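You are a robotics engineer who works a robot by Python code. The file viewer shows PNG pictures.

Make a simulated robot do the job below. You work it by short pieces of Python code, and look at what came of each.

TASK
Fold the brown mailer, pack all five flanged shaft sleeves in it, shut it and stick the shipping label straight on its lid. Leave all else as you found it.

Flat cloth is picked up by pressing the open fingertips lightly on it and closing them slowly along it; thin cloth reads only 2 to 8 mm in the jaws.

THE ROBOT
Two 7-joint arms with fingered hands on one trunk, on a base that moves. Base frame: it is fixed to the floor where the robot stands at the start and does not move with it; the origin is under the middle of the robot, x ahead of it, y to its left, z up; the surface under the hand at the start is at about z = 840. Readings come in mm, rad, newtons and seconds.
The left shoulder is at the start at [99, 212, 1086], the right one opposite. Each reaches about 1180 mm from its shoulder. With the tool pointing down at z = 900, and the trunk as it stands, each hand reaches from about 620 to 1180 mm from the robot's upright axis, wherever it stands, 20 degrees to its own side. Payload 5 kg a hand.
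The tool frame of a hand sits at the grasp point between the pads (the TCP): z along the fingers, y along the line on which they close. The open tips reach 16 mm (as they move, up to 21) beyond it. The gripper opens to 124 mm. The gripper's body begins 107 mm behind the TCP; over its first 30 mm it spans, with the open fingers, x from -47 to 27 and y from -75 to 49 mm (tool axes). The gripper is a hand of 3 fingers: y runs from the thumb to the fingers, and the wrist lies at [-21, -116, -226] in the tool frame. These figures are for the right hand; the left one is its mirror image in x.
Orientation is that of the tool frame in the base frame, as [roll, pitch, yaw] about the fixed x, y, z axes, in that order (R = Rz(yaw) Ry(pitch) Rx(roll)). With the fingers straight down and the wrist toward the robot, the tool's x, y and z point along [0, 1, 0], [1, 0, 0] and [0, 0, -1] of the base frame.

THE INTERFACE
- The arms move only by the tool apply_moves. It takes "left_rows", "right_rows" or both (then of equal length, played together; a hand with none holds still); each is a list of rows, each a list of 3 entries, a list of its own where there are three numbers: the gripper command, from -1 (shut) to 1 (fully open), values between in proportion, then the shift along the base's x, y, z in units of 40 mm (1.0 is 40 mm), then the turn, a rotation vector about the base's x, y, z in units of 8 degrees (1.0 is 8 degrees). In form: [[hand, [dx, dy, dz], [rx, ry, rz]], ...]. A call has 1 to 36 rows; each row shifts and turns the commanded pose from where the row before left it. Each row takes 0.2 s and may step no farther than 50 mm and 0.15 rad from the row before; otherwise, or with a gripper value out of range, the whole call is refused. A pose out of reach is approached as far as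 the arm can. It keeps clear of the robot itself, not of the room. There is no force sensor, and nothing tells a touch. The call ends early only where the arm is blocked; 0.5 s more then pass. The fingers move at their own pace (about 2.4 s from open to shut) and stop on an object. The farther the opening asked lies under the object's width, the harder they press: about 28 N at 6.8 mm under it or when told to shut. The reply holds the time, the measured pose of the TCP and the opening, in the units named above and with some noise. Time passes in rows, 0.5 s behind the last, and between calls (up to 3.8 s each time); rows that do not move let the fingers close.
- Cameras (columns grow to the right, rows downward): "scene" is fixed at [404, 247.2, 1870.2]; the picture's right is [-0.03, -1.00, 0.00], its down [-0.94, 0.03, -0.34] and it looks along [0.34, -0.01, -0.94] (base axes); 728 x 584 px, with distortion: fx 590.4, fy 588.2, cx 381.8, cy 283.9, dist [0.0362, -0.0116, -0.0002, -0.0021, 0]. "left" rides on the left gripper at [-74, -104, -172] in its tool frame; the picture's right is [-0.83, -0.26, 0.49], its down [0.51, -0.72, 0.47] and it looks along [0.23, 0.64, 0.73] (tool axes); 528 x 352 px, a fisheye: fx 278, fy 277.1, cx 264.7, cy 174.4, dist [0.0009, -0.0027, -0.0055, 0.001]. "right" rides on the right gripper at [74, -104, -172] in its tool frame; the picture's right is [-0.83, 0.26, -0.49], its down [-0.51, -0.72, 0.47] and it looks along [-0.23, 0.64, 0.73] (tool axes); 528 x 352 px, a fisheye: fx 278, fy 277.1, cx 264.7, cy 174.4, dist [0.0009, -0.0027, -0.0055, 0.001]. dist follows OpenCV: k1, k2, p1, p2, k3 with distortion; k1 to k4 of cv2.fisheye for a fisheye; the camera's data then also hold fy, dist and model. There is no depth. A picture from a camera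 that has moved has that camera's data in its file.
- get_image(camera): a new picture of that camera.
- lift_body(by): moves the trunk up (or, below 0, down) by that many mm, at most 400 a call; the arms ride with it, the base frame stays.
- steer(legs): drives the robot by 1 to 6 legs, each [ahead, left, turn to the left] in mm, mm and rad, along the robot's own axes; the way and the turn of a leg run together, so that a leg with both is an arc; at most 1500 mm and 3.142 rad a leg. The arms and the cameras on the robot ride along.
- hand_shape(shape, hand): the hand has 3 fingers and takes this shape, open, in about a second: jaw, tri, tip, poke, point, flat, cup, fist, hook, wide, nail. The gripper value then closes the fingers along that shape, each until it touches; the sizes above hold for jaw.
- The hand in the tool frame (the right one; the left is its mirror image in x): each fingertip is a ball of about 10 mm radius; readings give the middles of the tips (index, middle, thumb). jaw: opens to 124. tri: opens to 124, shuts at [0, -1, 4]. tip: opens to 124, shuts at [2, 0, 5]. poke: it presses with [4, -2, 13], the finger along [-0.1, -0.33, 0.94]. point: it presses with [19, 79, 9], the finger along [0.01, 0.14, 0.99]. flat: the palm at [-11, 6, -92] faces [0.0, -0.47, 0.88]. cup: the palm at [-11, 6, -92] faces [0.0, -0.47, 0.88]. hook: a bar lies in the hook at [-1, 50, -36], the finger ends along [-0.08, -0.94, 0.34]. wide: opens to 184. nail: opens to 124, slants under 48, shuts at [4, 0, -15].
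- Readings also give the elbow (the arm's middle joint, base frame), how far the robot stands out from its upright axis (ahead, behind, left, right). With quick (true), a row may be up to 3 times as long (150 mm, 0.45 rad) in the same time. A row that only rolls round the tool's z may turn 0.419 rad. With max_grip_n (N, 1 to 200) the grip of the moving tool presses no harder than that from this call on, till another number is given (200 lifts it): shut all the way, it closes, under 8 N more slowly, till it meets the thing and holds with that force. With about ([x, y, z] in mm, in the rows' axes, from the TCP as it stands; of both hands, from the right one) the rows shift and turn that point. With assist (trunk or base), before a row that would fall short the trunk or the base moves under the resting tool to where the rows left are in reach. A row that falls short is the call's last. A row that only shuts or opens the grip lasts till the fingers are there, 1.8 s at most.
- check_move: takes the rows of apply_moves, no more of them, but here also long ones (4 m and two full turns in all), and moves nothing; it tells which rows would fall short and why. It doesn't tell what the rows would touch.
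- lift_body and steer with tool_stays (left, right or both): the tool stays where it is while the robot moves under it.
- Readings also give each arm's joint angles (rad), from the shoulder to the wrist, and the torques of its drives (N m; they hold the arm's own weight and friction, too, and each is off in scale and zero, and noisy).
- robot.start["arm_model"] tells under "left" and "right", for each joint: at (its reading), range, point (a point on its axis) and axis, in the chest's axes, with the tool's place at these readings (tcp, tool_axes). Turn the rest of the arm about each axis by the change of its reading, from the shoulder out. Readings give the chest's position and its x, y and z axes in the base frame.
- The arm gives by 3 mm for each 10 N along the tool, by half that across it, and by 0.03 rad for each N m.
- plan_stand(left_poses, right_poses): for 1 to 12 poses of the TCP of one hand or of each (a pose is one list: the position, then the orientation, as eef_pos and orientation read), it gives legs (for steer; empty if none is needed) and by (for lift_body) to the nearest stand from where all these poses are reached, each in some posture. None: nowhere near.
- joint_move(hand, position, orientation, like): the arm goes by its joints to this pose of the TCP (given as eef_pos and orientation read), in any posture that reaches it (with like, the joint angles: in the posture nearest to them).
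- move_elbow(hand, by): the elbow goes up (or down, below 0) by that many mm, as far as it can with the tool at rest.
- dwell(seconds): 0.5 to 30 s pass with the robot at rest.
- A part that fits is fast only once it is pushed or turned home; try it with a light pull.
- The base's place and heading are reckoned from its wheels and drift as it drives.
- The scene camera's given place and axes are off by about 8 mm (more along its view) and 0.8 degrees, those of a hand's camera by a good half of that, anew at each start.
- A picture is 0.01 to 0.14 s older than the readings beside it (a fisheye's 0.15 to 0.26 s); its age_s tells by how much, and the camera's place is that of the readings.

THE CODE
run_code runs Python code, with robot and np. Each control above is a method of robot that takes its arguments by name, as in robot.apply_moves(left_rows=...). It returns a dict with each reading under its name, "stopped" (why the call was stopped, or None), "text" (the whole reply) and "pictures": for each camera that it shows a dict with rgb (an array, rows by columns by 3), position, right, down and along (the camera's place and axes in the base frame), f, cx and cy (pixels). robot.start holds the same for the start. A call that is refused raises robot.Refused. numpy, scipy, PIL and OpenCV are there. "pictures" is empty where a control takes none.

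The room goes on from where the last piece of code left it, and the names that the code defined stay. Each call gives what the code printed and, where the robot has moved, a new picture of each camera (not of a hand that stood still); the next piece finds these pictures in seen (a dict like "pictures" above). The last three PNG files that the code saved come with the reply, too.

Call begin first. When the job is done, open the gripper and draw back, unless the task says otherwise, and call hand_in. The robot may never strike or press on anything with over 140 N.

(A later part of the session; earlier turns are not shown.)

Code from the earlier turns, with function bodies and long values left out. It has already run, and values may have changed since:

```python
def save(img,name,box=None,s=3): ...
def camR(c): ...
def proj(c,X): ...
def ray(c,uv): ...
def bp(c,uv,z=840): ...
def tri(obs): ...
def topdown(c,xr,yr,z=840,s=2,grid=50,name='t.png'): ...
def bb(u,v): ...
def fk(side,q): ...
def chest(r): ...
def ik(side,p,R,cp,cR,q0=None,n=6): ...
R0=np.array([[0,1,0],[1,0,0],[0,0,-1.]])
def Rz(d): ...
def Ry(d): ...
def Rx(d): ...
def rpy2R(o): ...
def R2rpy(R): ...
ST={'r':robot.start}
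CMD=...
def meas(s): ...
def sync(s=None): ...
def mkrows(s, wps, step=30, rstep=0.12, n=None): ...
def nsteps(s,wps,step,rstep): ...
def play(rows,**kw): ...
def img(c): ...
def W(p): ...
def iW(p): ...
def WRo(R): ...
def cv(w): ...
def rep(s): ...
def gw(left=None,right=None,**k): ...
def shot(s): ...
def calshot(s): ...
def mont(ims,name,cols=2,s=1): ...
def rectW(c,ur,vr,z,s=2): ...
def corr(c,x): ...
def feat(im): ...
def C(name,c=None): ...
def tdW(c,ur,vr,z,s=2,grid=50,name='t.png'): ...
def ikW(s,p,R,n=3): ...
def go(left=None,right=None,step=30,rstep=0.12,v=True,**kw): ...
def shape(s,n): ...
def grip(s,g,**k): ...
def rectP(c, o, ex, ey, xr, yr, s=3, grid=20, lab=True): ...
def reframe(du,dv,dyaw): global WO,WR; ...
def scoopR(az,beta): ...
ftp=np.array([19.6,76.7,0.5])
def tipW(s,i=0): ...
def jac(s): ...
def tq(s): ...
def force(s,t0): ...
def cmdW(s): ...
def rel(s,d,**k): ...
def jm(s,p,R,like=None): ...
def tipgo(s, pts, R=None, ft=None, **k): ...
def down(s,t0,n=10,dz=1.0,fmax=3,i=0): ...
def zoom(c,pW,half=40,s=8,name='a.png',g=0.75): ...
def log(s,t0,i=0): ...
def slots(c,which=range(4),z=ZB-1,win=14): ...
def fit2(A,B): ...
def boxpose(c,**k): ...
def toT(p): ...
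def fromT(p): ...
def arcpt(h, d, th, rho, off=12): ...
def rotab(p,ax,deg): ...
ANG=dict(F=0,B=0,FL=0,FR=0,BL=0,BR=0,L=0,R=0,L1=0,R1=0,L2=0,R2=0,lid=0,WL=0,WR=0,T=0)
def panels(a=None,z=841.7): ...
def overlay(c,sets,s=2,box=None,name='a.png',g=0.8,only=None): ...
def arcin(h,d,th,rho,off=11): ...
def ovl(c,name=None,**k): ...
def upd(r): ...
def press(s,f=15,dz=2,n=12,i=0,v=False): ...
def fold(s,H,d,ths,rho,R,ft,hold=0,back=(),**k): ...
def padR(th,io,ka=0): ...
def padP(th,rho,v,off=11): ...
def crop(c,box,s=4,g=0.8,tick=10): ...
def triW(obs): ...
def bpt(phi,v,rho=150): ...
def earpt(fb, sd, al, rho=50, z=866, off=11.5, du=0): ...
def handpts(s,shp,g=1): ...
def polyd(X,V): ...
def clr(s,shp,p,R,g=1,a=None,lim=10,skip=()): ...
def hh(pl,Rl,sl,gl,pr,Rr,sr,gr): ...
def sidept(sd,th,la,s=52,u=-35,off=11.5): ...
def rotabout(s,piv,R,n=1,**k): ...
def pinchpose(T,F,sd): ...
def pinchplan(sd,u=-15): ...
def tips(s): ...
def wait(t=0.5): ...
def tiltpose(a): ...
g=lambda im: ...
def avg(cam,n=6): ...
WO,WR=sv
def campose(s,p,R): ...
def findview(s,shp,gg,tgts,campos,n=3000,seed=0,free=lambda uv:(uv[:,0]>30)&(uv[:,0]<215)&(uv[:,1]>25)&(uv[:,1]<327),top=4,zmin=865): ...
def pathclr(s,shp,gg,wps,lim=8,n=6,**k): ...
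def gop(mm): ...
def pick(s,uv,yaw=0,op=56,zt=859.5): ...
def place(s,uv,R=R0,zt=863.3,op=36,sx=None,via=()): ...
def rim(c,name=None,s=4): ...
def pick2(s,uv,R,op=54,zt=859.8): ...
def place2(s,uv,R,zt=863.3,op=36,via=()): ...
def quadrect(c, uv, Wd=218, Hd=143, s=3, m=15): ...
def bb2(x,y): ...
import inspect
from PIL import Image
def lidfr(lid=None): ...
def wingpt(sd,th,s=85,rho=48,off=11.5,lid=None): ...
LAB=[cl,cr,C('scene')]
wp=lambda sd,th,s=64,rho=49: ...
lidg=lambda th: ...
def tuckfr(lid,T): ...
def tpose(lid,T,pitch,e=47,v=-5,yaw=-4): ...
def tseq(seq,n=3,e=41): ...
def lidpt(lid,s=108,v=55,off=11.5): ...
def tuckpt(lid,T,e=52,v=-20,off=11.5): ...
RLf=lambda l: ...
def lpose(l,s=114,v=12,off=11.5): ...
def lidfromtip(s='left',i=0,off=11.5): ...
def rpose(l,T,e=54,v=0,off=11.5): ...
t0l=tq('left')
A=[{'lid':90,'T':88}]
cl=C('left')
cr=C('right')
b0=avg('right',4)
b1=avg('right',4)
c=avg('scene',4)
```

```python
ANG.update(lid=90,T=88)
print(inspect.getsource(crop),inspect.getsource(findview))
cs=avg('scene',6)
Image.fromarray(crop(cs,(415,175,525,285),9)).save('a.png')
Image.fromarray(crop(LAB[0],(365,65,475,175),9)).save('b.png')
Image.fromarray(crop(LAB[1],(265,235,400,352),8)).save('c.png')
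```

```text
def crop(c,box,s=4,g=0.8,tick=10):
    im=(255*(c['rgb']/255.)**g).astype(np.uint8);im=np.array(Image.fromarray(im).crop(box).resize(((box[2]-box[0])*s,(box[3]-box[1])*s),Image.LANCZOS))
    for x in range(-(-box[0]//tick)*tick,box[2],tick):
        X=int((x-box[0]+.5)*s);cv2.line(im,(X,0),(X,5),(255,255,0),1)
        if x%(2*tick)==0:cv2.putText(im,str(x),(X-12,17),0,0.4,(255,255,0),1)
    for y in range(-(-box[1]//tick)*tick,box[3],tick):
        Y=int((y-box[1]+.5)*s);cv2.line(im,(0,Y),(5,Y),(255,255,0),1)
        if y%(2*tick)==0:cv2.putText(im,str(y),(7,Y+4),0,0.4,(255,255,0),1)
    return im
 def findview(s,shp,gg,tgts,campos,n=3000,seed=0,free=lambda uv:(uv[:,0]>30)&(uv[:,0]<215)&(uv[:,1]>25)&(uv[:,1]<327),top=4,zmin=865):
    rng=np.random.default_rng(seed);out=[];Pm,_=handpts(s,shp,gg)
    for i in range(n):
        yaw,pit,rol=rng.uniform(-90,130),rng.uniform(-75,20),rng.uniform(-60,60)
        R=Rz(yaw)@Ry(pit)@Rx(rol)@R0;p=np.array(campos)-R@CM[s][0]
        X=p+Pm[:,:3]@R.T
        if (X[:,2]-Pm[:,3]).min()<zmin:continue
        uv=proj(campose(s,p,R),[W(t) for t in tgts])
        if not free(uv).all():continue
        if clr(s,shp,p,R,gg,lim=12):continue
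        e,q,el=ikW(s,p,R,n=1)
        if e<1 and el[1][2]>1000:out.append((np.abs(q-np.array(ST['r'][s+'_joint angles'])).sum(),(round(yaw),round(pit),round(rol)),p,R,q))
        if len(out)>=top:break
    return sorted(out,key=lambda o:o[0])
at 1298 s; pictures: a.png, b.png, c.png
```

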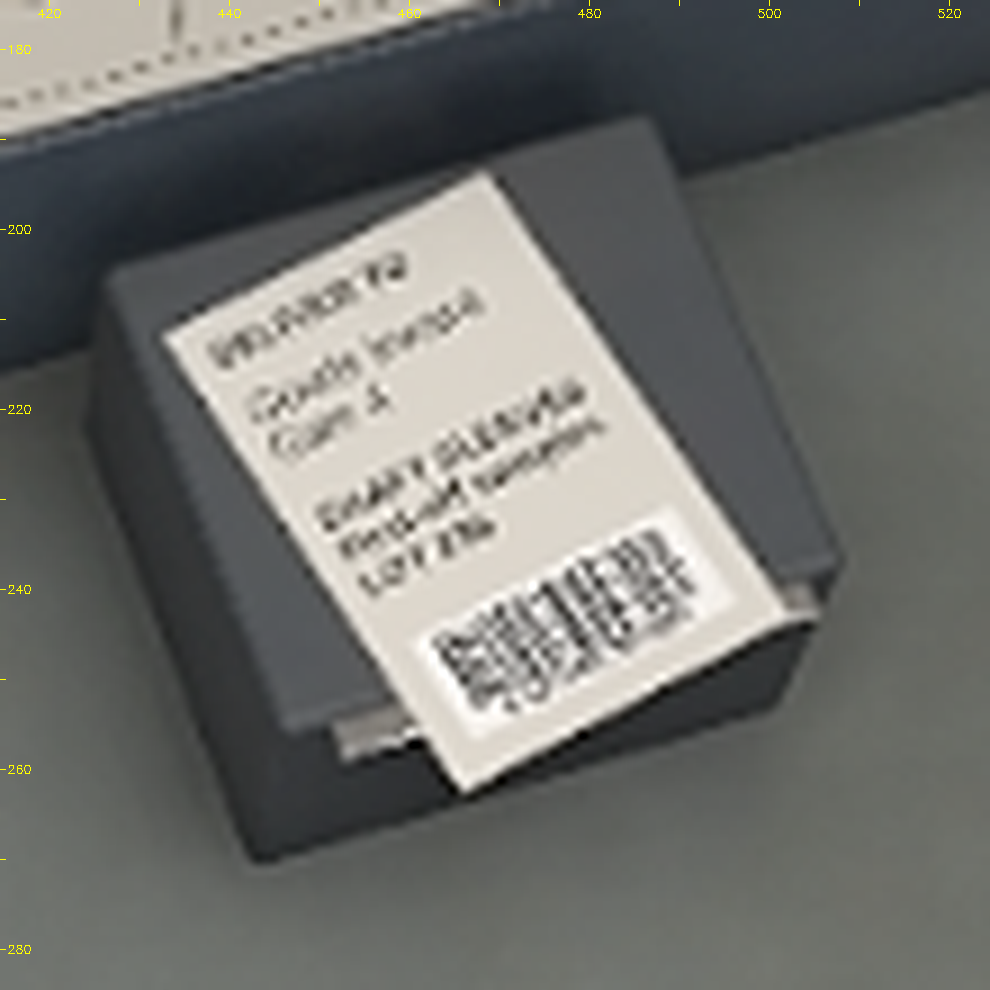

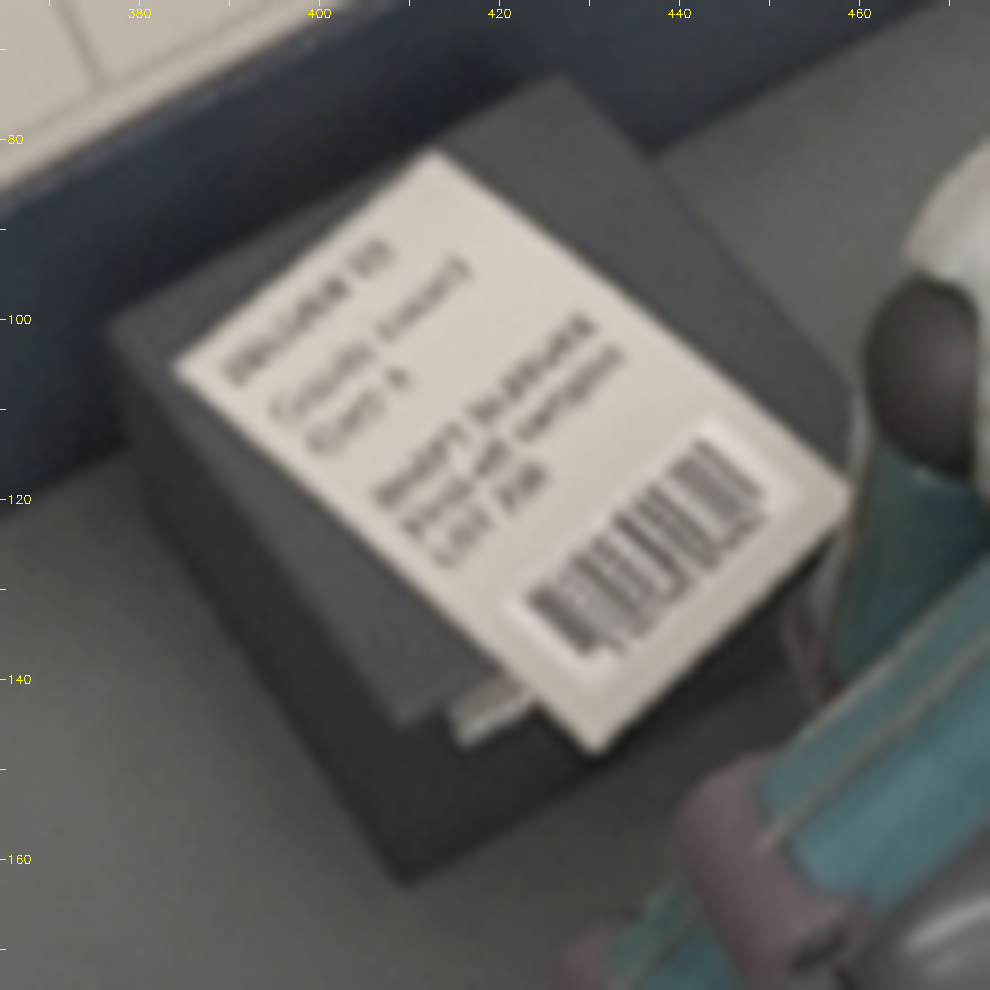

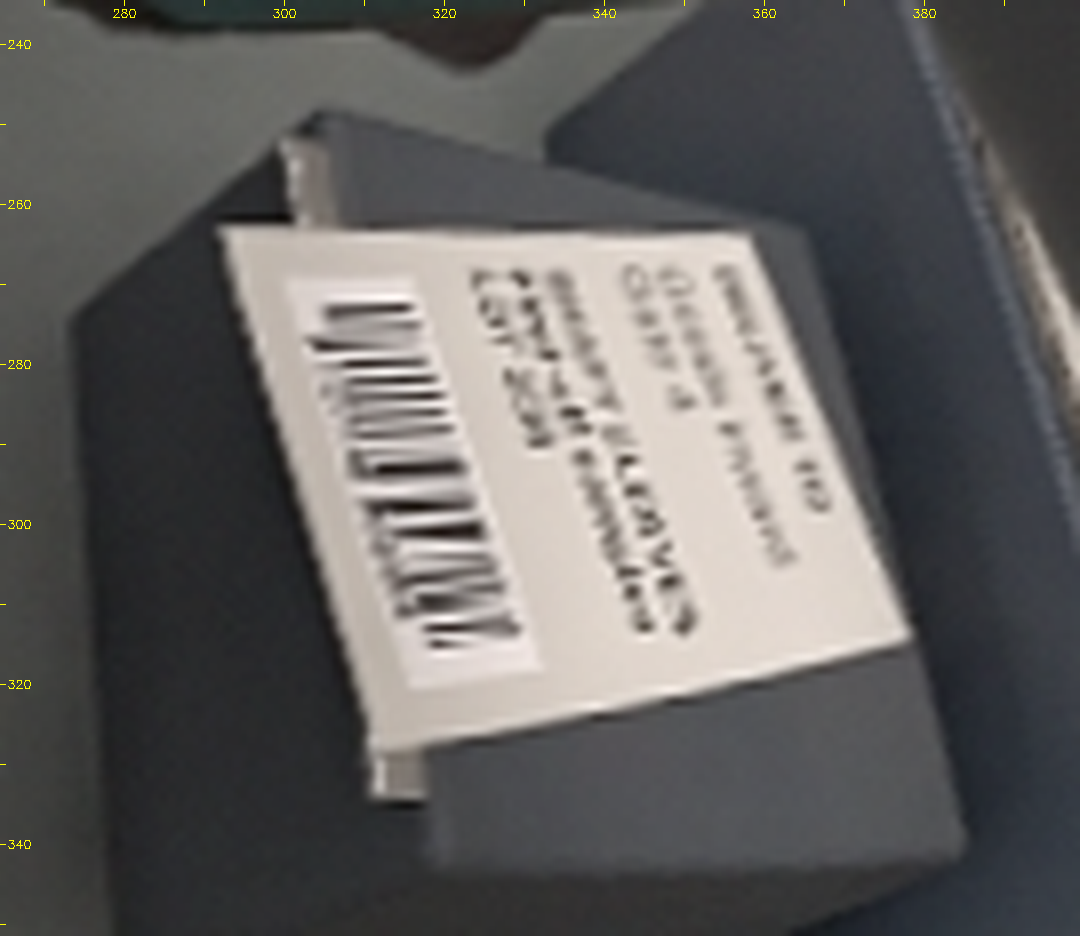

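```python
def px(b,s,x,y):return (b[0]+x/s-0.5,b[1]+y/s-0.5)
S=lambda x,y:(cs,px((415,175),9,x,y));Lc=lambda x,y:(LAB[0],px((365,65),9,x,y));Rc_=lambda x,y:(LAB[1],px((265,235),8,x,y))
pts={'BL':[S(161,336),Lc(170,368),Rc_(752,234)],'BR':[S(486,169),Lc(433,147),Rc_(913,638)],'FL':[S(466,794),Lc(596,756),Rc_(217,226)],'FR':[S(797,612),Lc(858,497),Rc_(367,756)],
'barL':[S(343,760),Lc(462,748),Rc_(279,140)],'barR':[S(822,619),Rc_(371,799)],'dFL':[S(286,732),Lc(400,728),Rc_(322,109)],'dFR':[S(845,562),Rc_(432,868)],'dBL':[S(106,273),Lc(104,320),Rc_(805,228)],'dBR':[S(648,114),Lc(560,70),Rc_(967,850)],'footFL':[S(255,866),Lc(404,888),Rc_(70,320)]}
LP={}
for k,v in pts.items():
    print(k,end=' ');LP[k]=triW(v)
print([np.linalg.norm(LP[a]-LP[b]).round(1) for a,b in [('BL','BR'),('FL','FR'),('BL','FL'),('BR','FR')]])
```

```text
BL [ 317.2 -162.1  914.7] [[-0.1, -0.7], [0.3, -0.8], [-1.8, -0.5]]
BR [ 334.6 -237.4  915.6] [[-0.0, -0.3], [0.2, -0.5], [-1.1, -0.3]]
FL [ 203.9 -188.9  914.3] [[-0.4, -0.2], [0.2, -1.1], [-1.9, -0.4]]
FR [ 223.1 -264.3  913.1] [[-0.7, 0.3], [0.4, -0.8], [-0.7, 0.1]]
barL [ 218.3 -168.7  911.9] [[-0.3, -0.3], [0.2, -1.0], [-1.8, -0.4]]
barR [ 221.  -270.2  914.9] [[0.2, -0.7], [-1.3, -0.5]]
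dFL [ 227.3 -160.2  911.9] [[-0.1, -0.5], [0.0, -0.8], [-1.7, -0.4]]
dFR [ 231.3 -278.8  913.8] [[0.2, -0.3], [-0.6, -0.2]]
dBL [ 334.8 -156.2  913.7] [[0.1, -0.8], [0.2, -0.3], [-1.4, -0.5]]
dBR [ 338.6 -273.9  914.1] [[-0.1, -0.3], [0.2, -0.5], [-1.2, -0.3]]
footFL [ 227.9 -160.7  839.1] [[-0.2, -0.6], [0.1, -0.3], [-1.2, -0.3]]
[np.float64(77.3), np.float64(77.7), np.float64(116.5), np.float64(114.8)]
at 1298 s; pictures: none, as the robot has not moved
```

```python
lc=(LP['FL']+LP['FR']+LP['BL']+LP['BR'])/4
ax=(LP['BL']+LP['BR']-LP['FL']-LP['FR']);ax[2]=0;ax/=np.linalg.norm(ax);lyaw=np.degrees(np.arctan2(ax[1],ax[0]))
print(lc,lyaw)
Rd=Rz(13)@Ry(8)@R0
pt=lc-ax*5;pt[2]=950
p=pt-Rd@np.array(ftp)
P,N=handpts('right','point');X=p-[0,0,27]+P[:,:3]@Rd.T
print({k:int((X[N==k,2]-P[N==k,3]).min()) for k in set(N)},ikW('right',p,Rd))
gw(right=[(np.array([0,-230,1010.]),Rz(20)@R0,None),(p+[0,0,40],Rd,None),(p,Rd,None)])
print(tipW('right'))
cr=C('right');Image.fromarray(crop(cr,(100,60,400,300),4)).save('b.png')
```

```text
[ 269.69573727 -213.15912744  914.44372776] 13.435689432962745
{np.str_('thumb'): 950, np.str_('index'): 912, np.str_('cam'): 1101, np.str_('middle'): 955, np.str_('palm'): 1015, np.str_('wrist'): 1085} (np.float64(0.0), array([ 2.45,  0.65, -1.81,  1.02,  1.72, -1.1 ,  0.13]), array([[-308., -406., 1180.],
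       [ 119., -290., 1201.]]))
right pW [ 193.9 -250.7  960.8] err [-1.4 -0.2 -0.4] rot [ 0.1 -0.4  0.2] open 0.1 q [ 2.43  0.66 -1.74  1.03  1.68 -1.12  0.13] elb [-308. -414. 1166.]
[ 264.3378523  -215.75487101  950.79205859]
at 1303 s; pictures: scene, right, b.png
```

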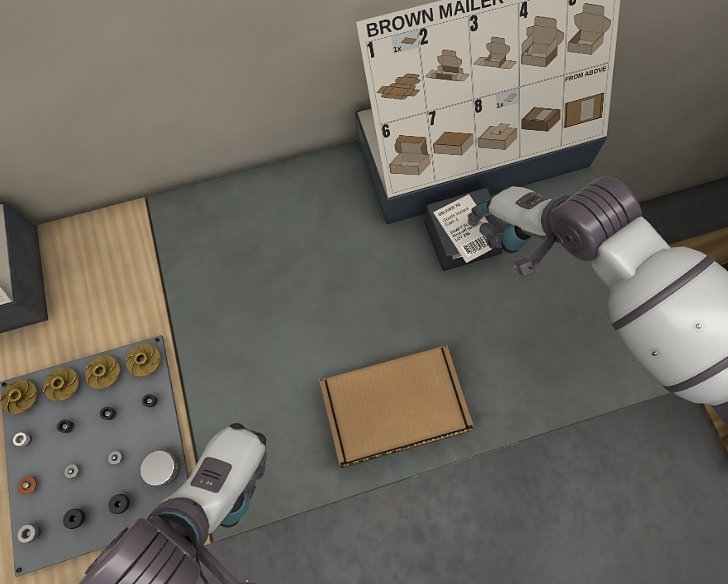

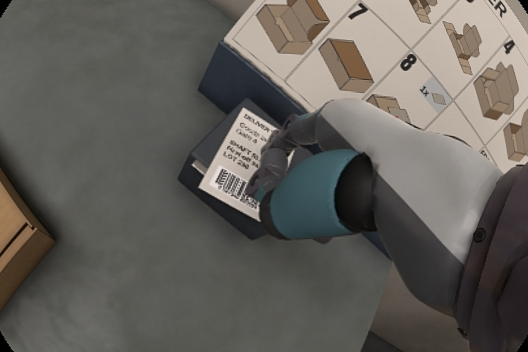

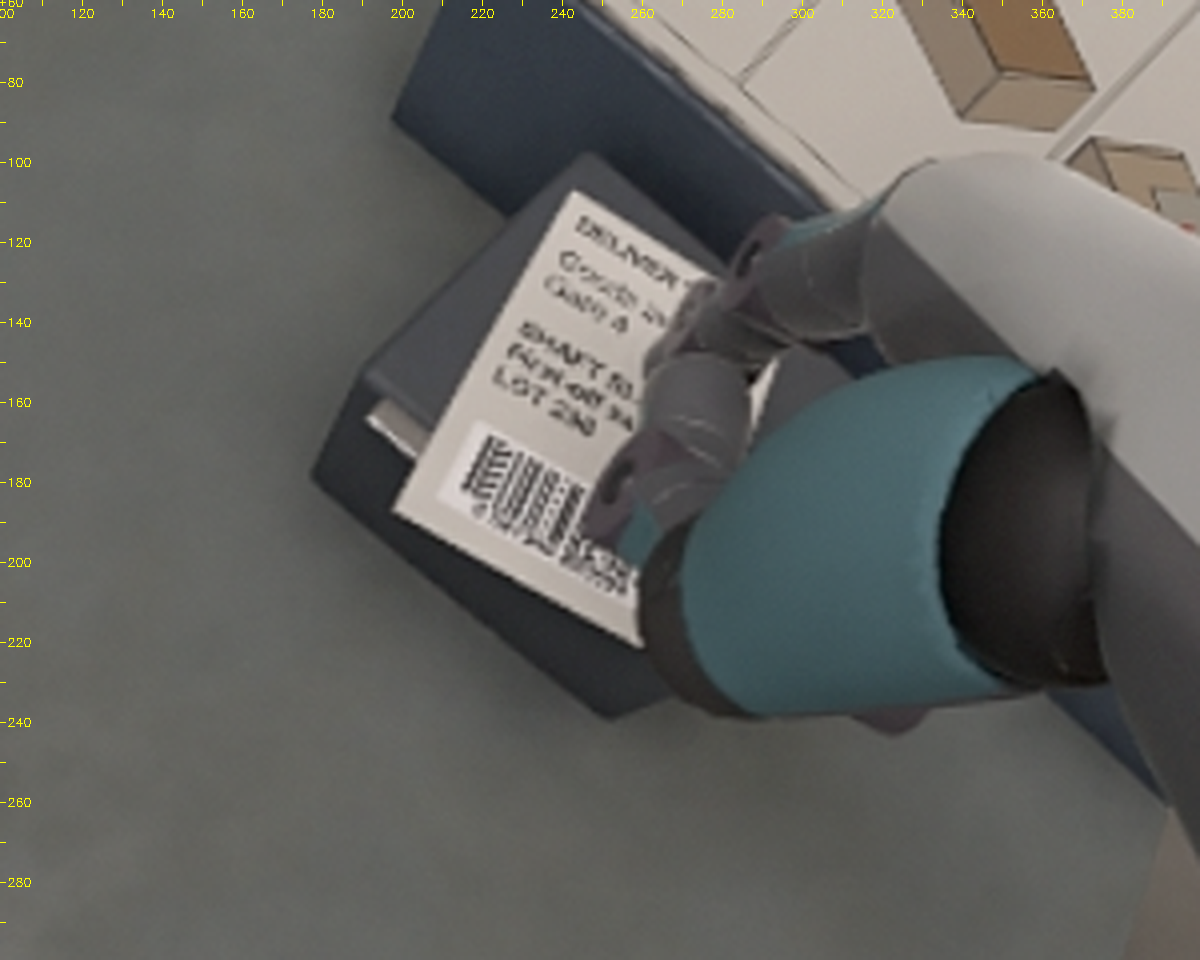

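```python
Rd=Rz(13)@Ry(-8)@R0
pt=lc-ax*5;pt[2]=929
tipgo('right',[pt+[0,0,12],pt],Rd,np.array(ftp))
t0=tq('right')
for i in range(9):
    rel('right',[0,0,-1],v=False);F=force('right',t0);print(np.round(tipW('right'),1),np.round(cmdW('right')[2],1),np.round(F,1))
    if F[2]>3.5 or i>=7:break
for i in range(3):rel('right',-ax*4,v=False)
print(np.round(tipW('right'),1),np.round(force('right',t0),1))
c=avg('scene',2);tdW(c,(160,350),(-300,-130),914.3,s=5,grid=20,name='t.png');
```

```text
right pW [ 194.4 -249.8  916.6] err [-0.8  0.7 -2.2] rot [-0.  -0.1 -0.1] open 0.1 q [ 2.38  0.83 -1.77  1.32  1.45 -0.78  0.35] elb [-353. -473. 1133.]
[ 265.1 -215.5  927. ] 917.8 [ 0.   0.9 -2.8]
[ 264.8 -215.6  927.2] 916.8 [-4.3  0.5 -0.6]
[ 266.2 -214.8  924.8] 915.8 [-0.2  0.1 -1.8]
[ 266.3 -215.2  924.9] 914.8 [ 1.7  0.4 -2.6]
[ 266.2 -215.2  924.5] 913.8 [ 1.8 -0.2 -1.5]
[ 266.5 -213.2  921.9] 912.8 [ 0.7 -0.3 -1.2]
[ 265.9 -214.9  922.6] 911.8 [0.2 1.5 0.5]
[ 265.8 -213.2  922.5] 910.8 [1.2 1.1 1.2]
[ 254.2 -218.7  923.9] [0.1 0.7 1.1]
at 1310 s; pictures: scene, right, t.png
```

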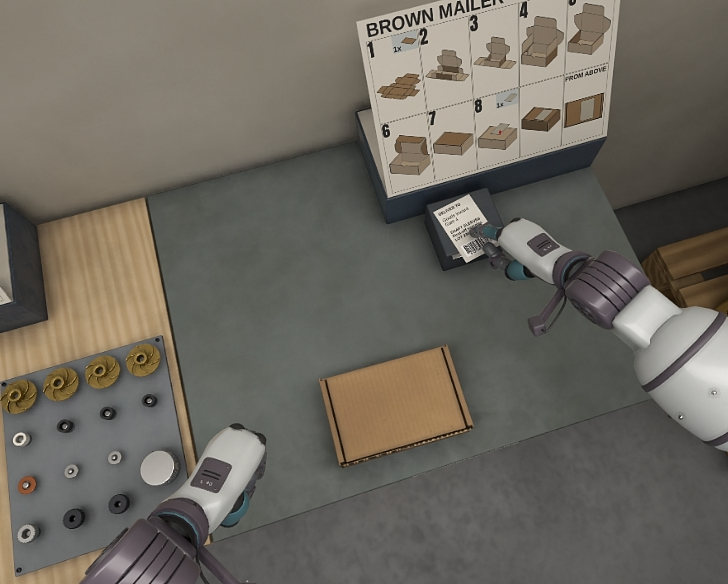

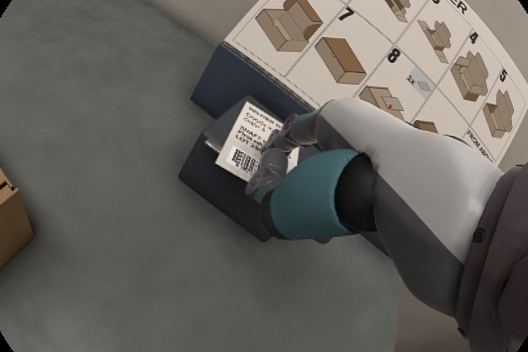

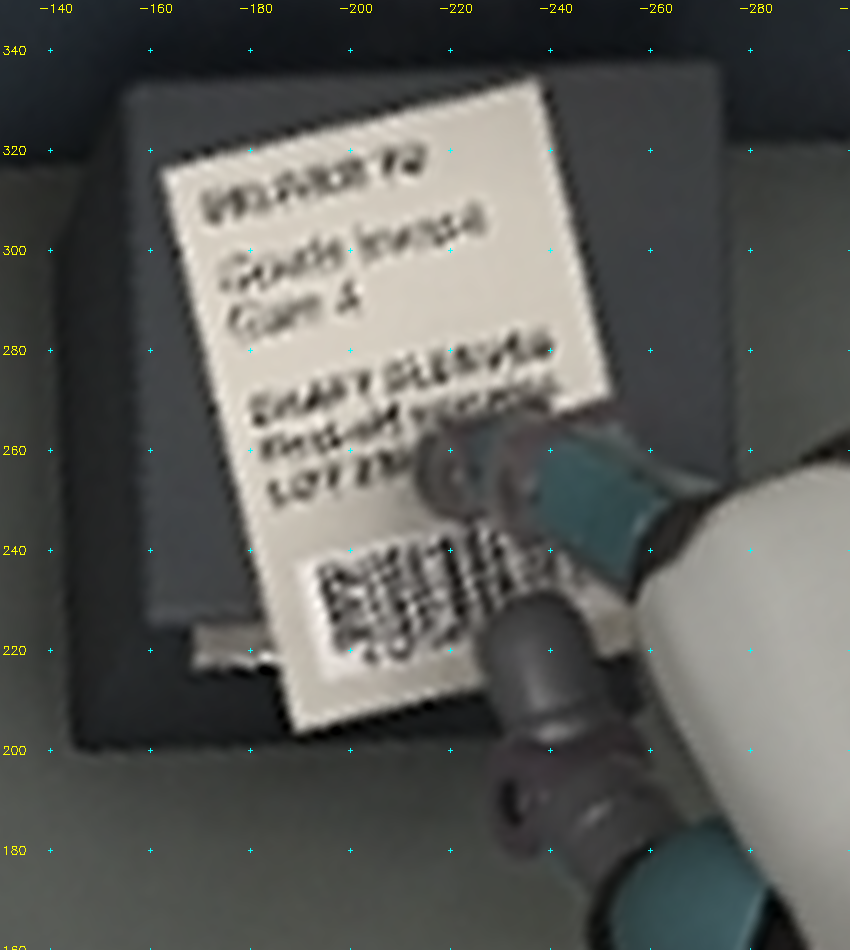

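```python
def avq(s,n=3):
    q=[];t=[]
    for i in range(n):
        wait(0.5);q.append(tq(s));t.append(tipW(s))
    return np.mean(q,0),np.mean(t,0)
def favg(s,t0,n=3):
    q,t=avq(s,n);return -np.linalg.lstsq(jac(s)[:3].T,q-t0,rcond=None)[0],t
rel('right',[0,0,6],v=False);rel('right',ax*12,v=False);rel('right',[0,0,-2],v=False)
t0,_=avq('right')
for i in range(6):
    rel('right',[0,0,-1.5],v=False);F,t=favg('right',t0);print(np.round(t,1),np.round(cmdW('right')[2],1),np.round(F,1))
    if F[2]>5:break
```

```text
[ 266.5 -214.   924.8] 913.3 [-1.7 -0.1  1.1]
[ 267.  -214.6  922.4] 911.8 [-1.8 -0.2  2.5]
[ 266.9 -215.2  923.4] 910.3 [-3.8 -0.7  4.7]
[ 266.1 -215.   923. ] 908.8 [-3.6 -0.8  5.8]
at 1323 s; pictures: scene, right
```

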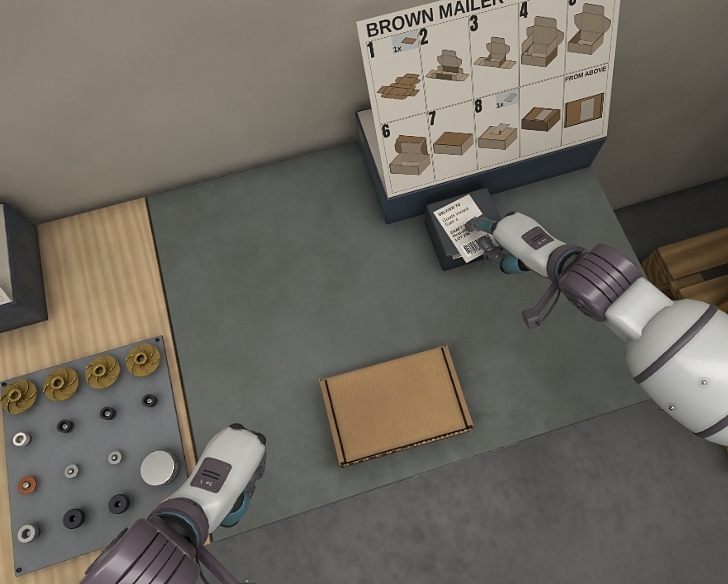

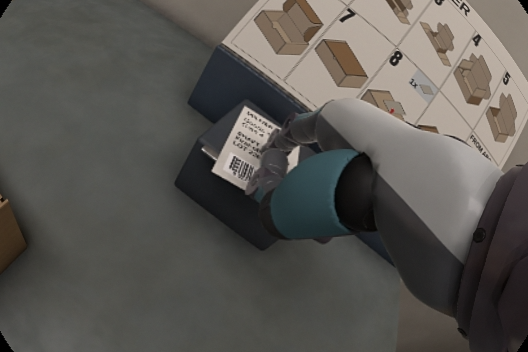

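```python
for i in range(3):
    rel('right',-ax*4,v=False);F,t=favg('right',t0,2);print(np.round(t,1),np.round(F,1))
c=avg('scene',2);tdW(c,(160,350),(-300,-130),914.3,s=5,grid=20,name='t.png');
```

```text
[ 263.  -214.6  922.9] [-2.3 -0.6  6.7]
[ 259.7 -215.6  922.8] [-1.1 -0.6  5.8]
[ 256.6 -218.1  921.9] [-3.  -0.4  7.2]
at 1328 s; pictures: scene, right, t.png
```

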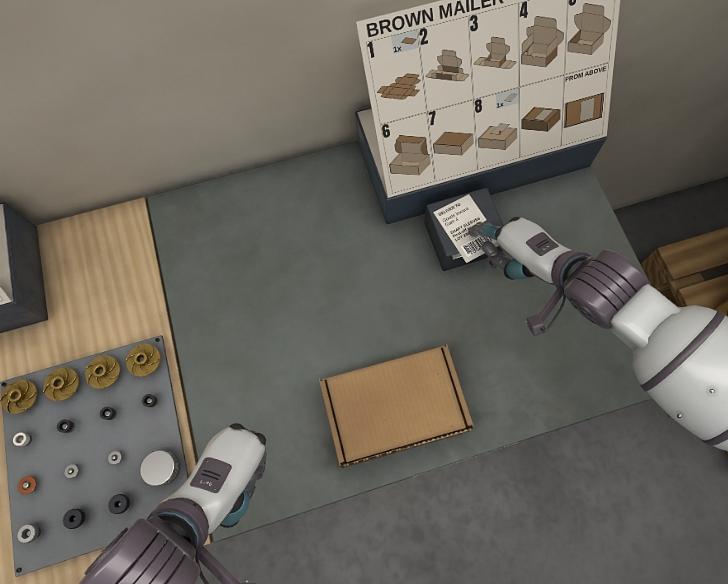

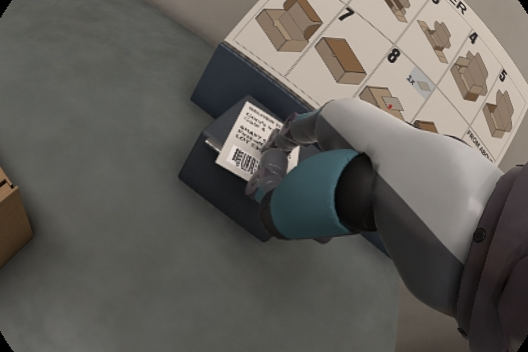

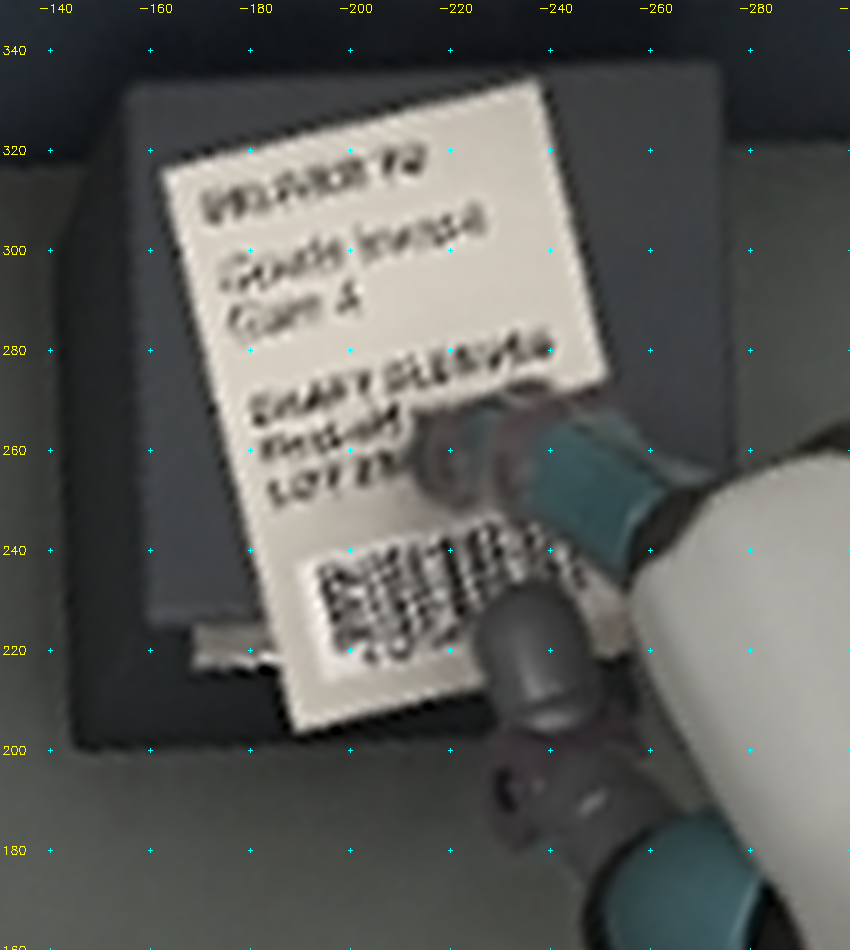

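```python
rel('right',[0,0,15],v=False);rel('right',[-60,0,50],v=False)
def ikm(s,p,R,q0,n=1):
    cp,cR=chest(ST['r']);e,q=ik(s,W(p),WR@R,cp,cR,q0=q0,n=n)
    return round(e,1),np.round(q,2),np.round(iW(cp+fk(s,q)[2][[3,5]]@cR.T)).astype(int).tolist()
for az in [0,13,30,45,60]:
    print('R pick',az,ikm('right',[205,-200,914],scoopR(az,8),[2.0,.95,-1.2,1.6,2.05,-1.35,2.3],4))
    print('R place',az,ikm('right',[-50,-20,947],scoopR(az,18),[2.0,.95,-1.2,1.6,2.05,-1.35,2.3],4))
for az in [13,0,-15,-32,-45]:
    print('L pick',az,ikm('left',[205,-200,914],scoopR(az,8),[2.2,1.1,-1.3,1.8,2.2,-1.3,2.2],4))
    print('L place',az-13,ikm('left',[-50,-20,947],scoopR(az-13,18),[2.2,1.1,-1.3,1.8,2.2,-1.3,2.2],4))
```

```text
R pick 0 (np.float64(0.0), array([ 1.44, -0.19,  0.28,  1.58, -0.19, -1.56,  2.86]), [[-332, -61, 789], [-2, -179, 1060]])
R place 0 (np.float64(0.0), array([ 2.4 ,  0.72, -1.71,  2.18,  1.08, -1.42, -1.63]), [[-323, -430, 1162], [-229, 1, 1127]])
R pick 13 (np.float64(0.0), array([ 1.42, -0.01,  0.18,  1.57,  0.15, -1.62,  2.8 ]), [[-333, -146, 777], [-2, -226, 1060]])
R place 13 (np.float64(0.0), array([ 2.38,  0.81, -1.68,  2.2 ,  1.1 , -1.29, -1.89]), [[-350, -465, 1148], [-229, -39, 1127]])
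R pick 30 (np.float64(0.0), array([ 2.72,  0.7 , -2.5 ,  1.48,  2.22, -0.3 ,  2.95]), [[-355, -434, 1252], [15, -285, 1060]])
R place 30 (np.float64(0.0), array([ 2.36,  0.92, -1.66,  2.19,  1.22, -1.11, -2.29]), [[-384, -500, 1135], [-215, -91, 1127]])
R pick 45 (np.float64(0.0), array([ 1.96,  0.86, -1.24,  1.34,  1.69, -0.95,  2.7 ]), [[-371, -484, 1020], [44, -331, 1060]])
R place 45 (np.float64(25.2), array([ 1.23,  0.24, -0.15,  2.15,  0.79, -1.96,  2.95]), [[-405, -252, 726], [-196, -147, 1102]])
R pick 60 (np.float64(0.0), array([ 1.98,  0.8 , -1.23,  1.14,  1.93, -1.11,  2.28]), [[-348, -462, 1023], [83, -369, 1060]])
R place 60 (np.float64(0.8), array([ 2.92,  0.82, -2.4 ,  2.04,  2.02, -0.55,  2.95]), [[-424, -476, 1295], [-157, -165, 1127]])
L pick 13 (np.float64(0.0), array([ 2.13, -0.34, -1.5 ,  0.66,  0.7 , -1.34, -1.82]), [[-258, 87, 1061], [8, -267, 1060]])
L place 0 (np.float64(0.0), array([ 2.35,  0.33, -1.64,  1.97,  1.08, -1.55, -1.47]), [[-235, 401, 1155], [-229, -41, 1127]])
L pick 0 (np.float64(0.0), array([ 2.12, -0.19, -1.5 ,  0.91,  0.74, -1.26, -1.93]), [[-234, 156, 1056], [-2, -221, 1060]])
L place -13 (np.float64(0.0), array([ 2.28,  0.42, -1.57,  2.03,  1.05, -1.47, -1.72]), [[-244, 442, 1125], [-229, -1, 1127]])
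L pick -15 (np.float64(0.0), array([ 2.16, -0.06, -1.57,  1.07,  0.87, -1.08, -2.1 ]), [[-220, 218, 1069], [-1, -167, 1060]])
L place -28 (np.float64(28.0), array([ 1.13, -0.35, -0.33,  2.11, -0.11, -1.96,  2.95]), [[-454, 106, 714], [-232, 52, 1094]])
L pick -32 (np.float64(28.5), array([ 1.55, -0.35, -0.3 ,  1.16,  0.18, -1.33,  2.95]), [[-320, 106, 849], [29, -77, 1052]])
L place -45 (np.float64(28.5), array([ 1.22, -0.14, -0.32,  2.09,  0.35, -1.96,  2.95]), [[-406, 205, 714], [-202, 103, 1094]])
L pick -45 (np.float64(0.0), array([ 1.62, -0.27, -0.41,  1.12,  0.39, -1.33,  2.95]), [[-296, 139, 865], [43, -69, 1060]])
L place -58 (np.float64(15.3), array([ 1.33,  0.04, -0.37,  2.01,  0.71, -1.96,  2.95]), [[-360, 285, 746], [-163, 130, 1112]])
at 1331 s; pictures: scene, right
```

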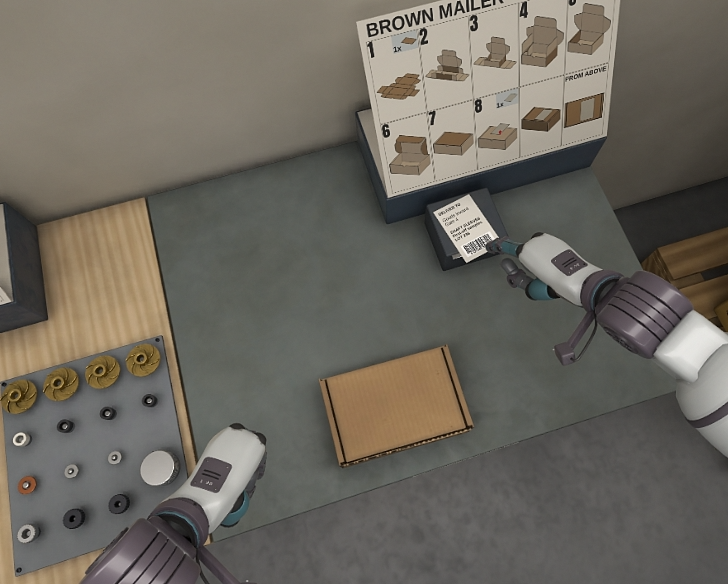

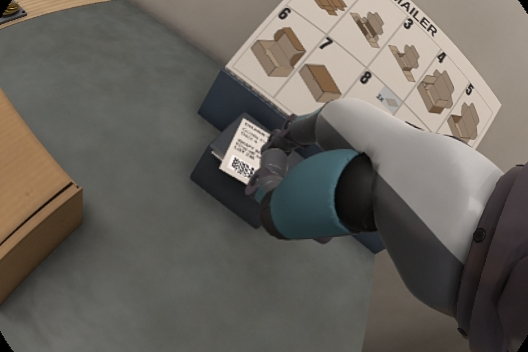

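```python
qq=[2.4,.72,-1.71,1.6,1.08,-1.2,-2.1]
for az in [0,13,20]:
    for b in [0,8]:
        print('R pick',az,b,ikm('right',[208,-196,913],scoopR(az,b),qq))
print(ikm('right',[100,-230,1050],scoopR(13,10),qq),ikm('right',[-50,-20,947],scoopR(0,18),qq))
print(ST['r']['right_joint angles'],cmdW('right'))
# way in: roll about the tool axis in steps
Rn=WR.T@CMD['right']['R']
way=[(np.array([110,-260,1060.]),Rz(13)@Ry(-30)@R0)]
for t in np.linspace(0,1,7)[1:]:
    Rm=Rz(13)@Ry(-30-45*t)@R0
    way.append((np.array([110,-260,1060.]),Rm@Rz(-180*t)))
q=ST['r']['right_joint angles']
for p,R in way:
    e,q,el=ikm('right',p,R,q);print(e,q,el)
print(np.round(way[-1][1],2),np.round(scoopR(13,15),2))
```

```text
R pick 0 0 (np.float64(0.0), array([ 2.07,  0.82, -1.51,  1.63,  0.7 , -0.96, -2.07]), [[-350, -467, 1045], [-17, -175, 1029]])
R pick 0 8 (np.float64(0.0), array([ 2.15,  0.79, -1.56,  1.58,  0.92, -1.02, -2.18]), [[-339, -458, 1070], [1, -175, 1059]])
R pick 13 0 (np.float64(0.0), array([ 2.11,  0.88, -1.56,  1.61,  0.91, -0.74, -2.36]), [[-371, -490, 1058], [-16, -226, 1029]])
R pick 13 8 (np.float64(0.0), array([ 2.11,  0.85, -1.5 ,  1.56,  1.08, -0.89, -2.52]), [[-359, -479, 1060], [1, -222, 1059]])
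R pick 20 0 (np.float64(0.0), array([ 2.12,  0.91, -1.58,  1.58,  1.09, -0.65, -2.6 ]), [[-379, -498, 1062], [-11, -253, 1029]])
R pick 20 8 (np.float64(0.0), array([ 2.21,  0.87, -1.65,  1.53,  1.27, -0.77, -2.7 ]), [[-366, -486, 1089], [6, -247, 1059]])
(np.float64(0.0), array([ 2.27,  1.04, -1.41,  1.83,  1.25, -1.14, -2.52]), [[-430, -538, 1113], [-101, -255, 1203]]) (np.float64(0.0), array([ 2.26,  0.72, -1.55,  2.18,  1.04, -1.52, -1.69]), [[-318, -432, 1112], [-229, 1, 1127]])
[2.477, 0.955, -1.78, 1.539, 1.414, -0.862, 0.454] [ 123.49536618 -253.30828245  973.82055719]
0.0 [ 2.28  1.12 -1.45  1.76  1.05 -0.71  0.64] [[-463, -558, 1113], [-93, -329, 1197]]
0.0 [ 2.18  1.14 -1.35  1.66  1.65 -0.53 -0.4 ] [[-470, -562, 1093], [-76, -381, 1184]]
0.0 [ 2.06  1.09 -1.15  1.54  2.05 -0.76 -1.28] [[-449, -550, 1067], [-47, -410, 1191]]
0.0 [ 1.96  0.99 -0.92  1.45  1.97 -1.1  -1.77] [[-417, -526, 1041], [-25, -410, 1214]]
0.0 [ 1.95  0.93 -0.85  1.46  1.78 -1.33 -2.15] [[-396, -509, 1036], [-23, -383, 1239]]
0.0 [ 2.04  0.96 -0.99  1.57  1.58 -1.36 -2.46] [[-401, -516, 1061], [-43, -336, 1249]]
0.0 [ 2.18  1.01 -1.24  1.73  1.31 -1.29 -2.66] [[-419, -530, 1095], [-78, -282, 1230]]
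[[ 0.22 -0.25  0.94]
 [-0.97 -0.06  0.22]
 [-0.   -0.97 -0.26]] [[ 0.22 -0.25  0.94]
 [-0.97 -0.06  0.22]
 [ 0.   -0.97 -0.26]]
at 1331 s; pictures: none, as the robot has not moved
```

```python
Rv=Rz(-44)@Ry(-30)@R0;pv=np.array([262,0,892.])
cv_=campose('left',pv,Rv);print(np.round(iW(cv_['position'])),proj(cv_,[W(LP['FL']),W(LP['BR'])]),ikW('left',pv,Rv),clr('left','poke',pv,Rv,lim=40))
wl=[(np.array([100,170,1020.]),Rz(-35)@Ry(-15)@R0),(pv+[0,30,90],Rv),(pv,Rv)]
print(pathclr('left','poke',1,wl,lim=30))
gw(right=[(np.array([120,-255,1060.]),None,None)]+[(p,R,None) for p,R in way])
shape('right','tip');grip('right',gop(30))
gw(left=[(p,R,None) for p,R in wl])
wait(1)
print(ST['r']['right_fingertips'])
cl=avg('left',3);cr=C('right')
mont([crop(cl,(0,0,528,352),2),crop(cr,(0,0,528,352),2)],'b.png',1)
```

```text
[ 84.  70. 990.] [[397.46798284  77.61761516]
 [327.05138212  90.29238117]] (np.float64(0.0), array([ 1.91,  0.33, -1.12,  1.06,  1.36, -0.57, -0.22]), array([[-245.,  402.,  973.],
       [ 124.,  163., 1029.]])) {}
{}
right pW [ 110.7 -260.  1059.5] err [ 0.7  0.  -0.5] rot [-0.1  0.2 -0. ] open 0.0 q [ 2.42  1.03 -1.55  1.73  1.4  -1.17 -2.63] elb [-429. -535. 1146.]
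left pW [ 2.636e+02 -4.000e-01  8.890e+02] err [ 1.6 -0.4 -3. ] rot [-0.1  0.1  0.2] open 0.0 q [ 2.05  0.36 -1.41  1.06  1.57 -0.43 -0.18] elb [-238.  415. 1021.]
[[0.8, 25.1, 5.5], [-13.5, -4.0, -56.5], [-0.5, -24.7, 4.4]]
at 1348 s; pictures: scene, right, left, b.png
```

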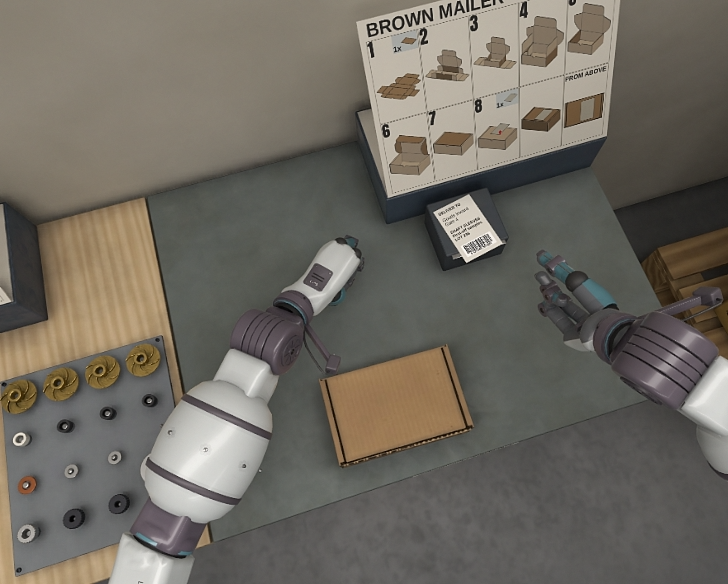

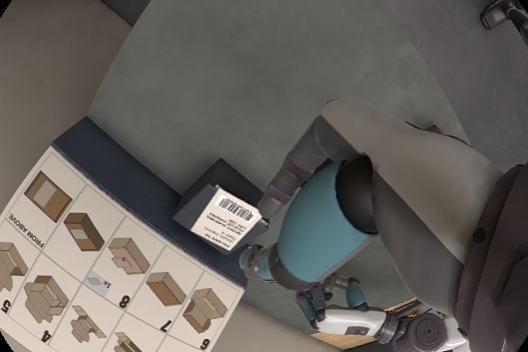

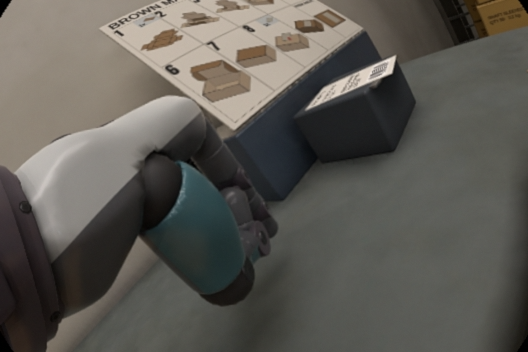

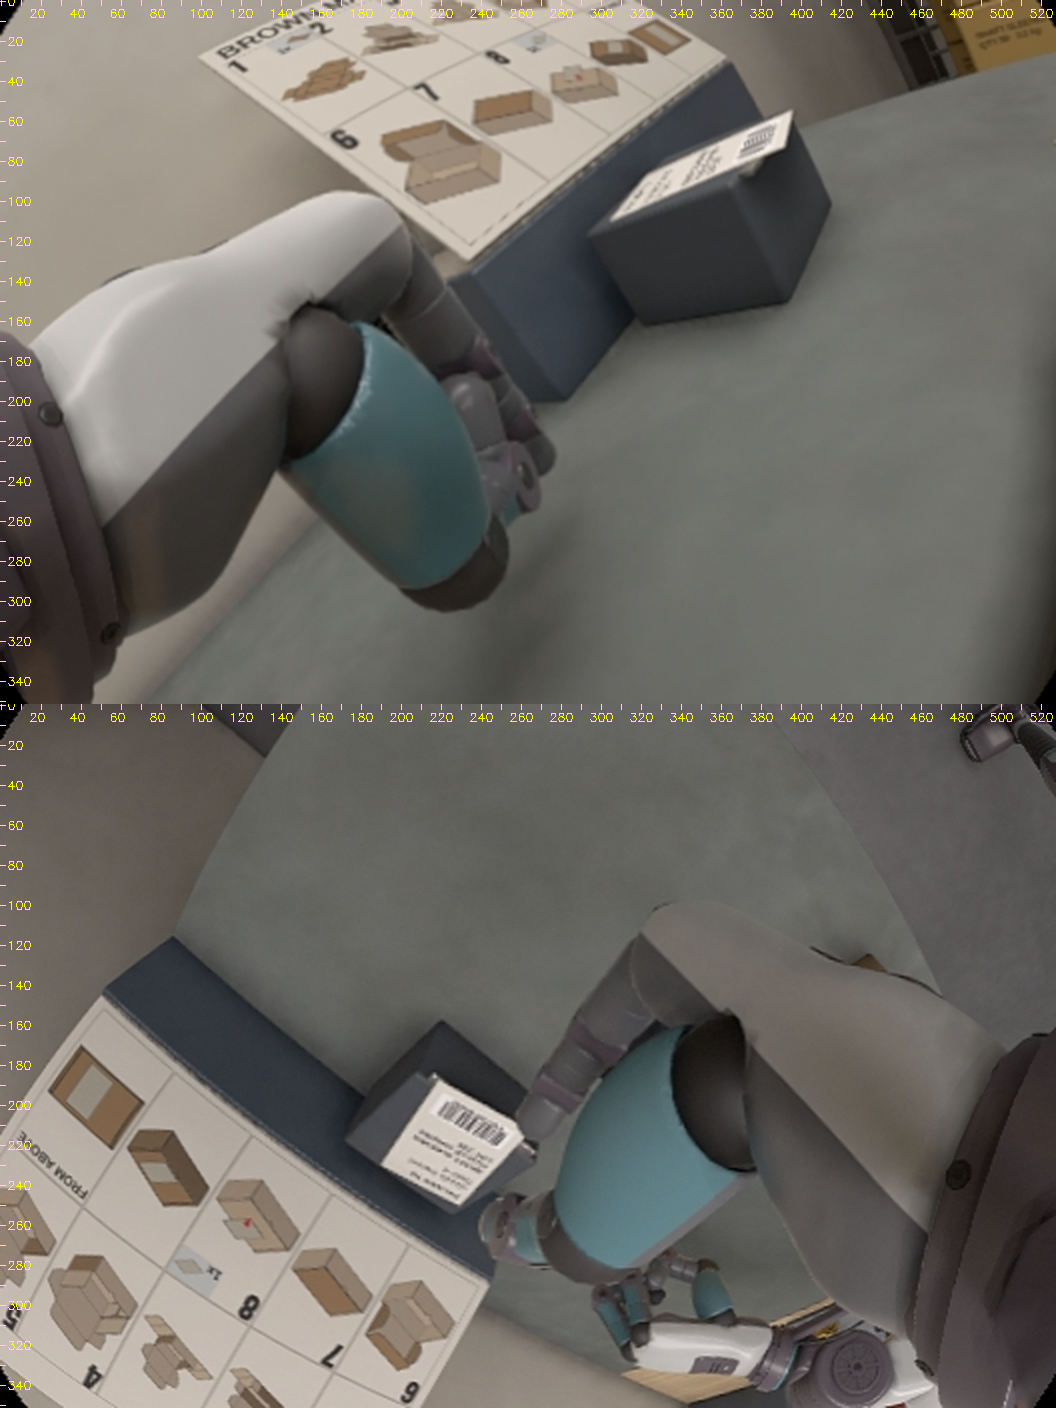

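```python
nx=np.array([ax[1],-ax[0],0])   # along the front edge, to the right
Rk=scoopR(5,6)
pin=LP['FL']+ax*5+nx*7.5;pin[2]=913
ftk=np.array([1,0,4.8])
pk=pin-Rk@ftk
P,N=handpts('right','tip',gop(20));X=pk+P[:,:3]@Rk.T
print(pin,{k:int((X[N==k,2]-P[N==k,3]).min()) for k in set(N)},clr('right','tip',pk-ax*30,Rk,gop(20),lim=30))
gw(left=[(np.array([262,-45,890.]),Rv,None)]*3,right=[(pk-ax*50+[0,-10,60],Rk,gop(20)),(pk-ax*30+[0,0,15],Rk,gop(20)),(pk-ax*25,Rk,gop(20))])
wait(1)
print([np.round(tipW('right',i),1) for i in (0,2)])
cl=avg('left',3);cr=avg('right',3)
Image.fromarray(crop(cl,(320,10,500,160),6)).save('a.png');Image.fromarray(crop(cr,(140,130,340,330),5)).save('b.png')
```

```text
[ 210.47444481 -195.06705442  913.        ] {np.str_('thumb'): 923, np.str_('index'): 873, np.str_('cam'): 1015, np.str_('middle'): 868, np.str_('palm'): 877, np.str_('wrist'): 975} {}
left pW [263.  -45.7 887. ] err [ 1.  -0.7 -3. ] rot [-0.1  0.2  0.2] open 0.0 q [ 2.06  0.3  -1.44  1.02  1.5  -0.41 -0.09] elb [-228.  384. 1027.]
right pW [ 182.5 -199.7  913. ] err [ 1.2  0.6 -0.5] rot [-0.1  0.   0.1] open 18.6 q [ 2.21  0.87 -1.65  1.68  0.92 -0.92 -2.19] elb [-362. -485. 1085.]
[array([ 185.4, -200.9,  892.5]), array([ 189.2, -198.5,  933. ])]
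at 1351 s; pictures: scene, right, left, a.png, b.png
```

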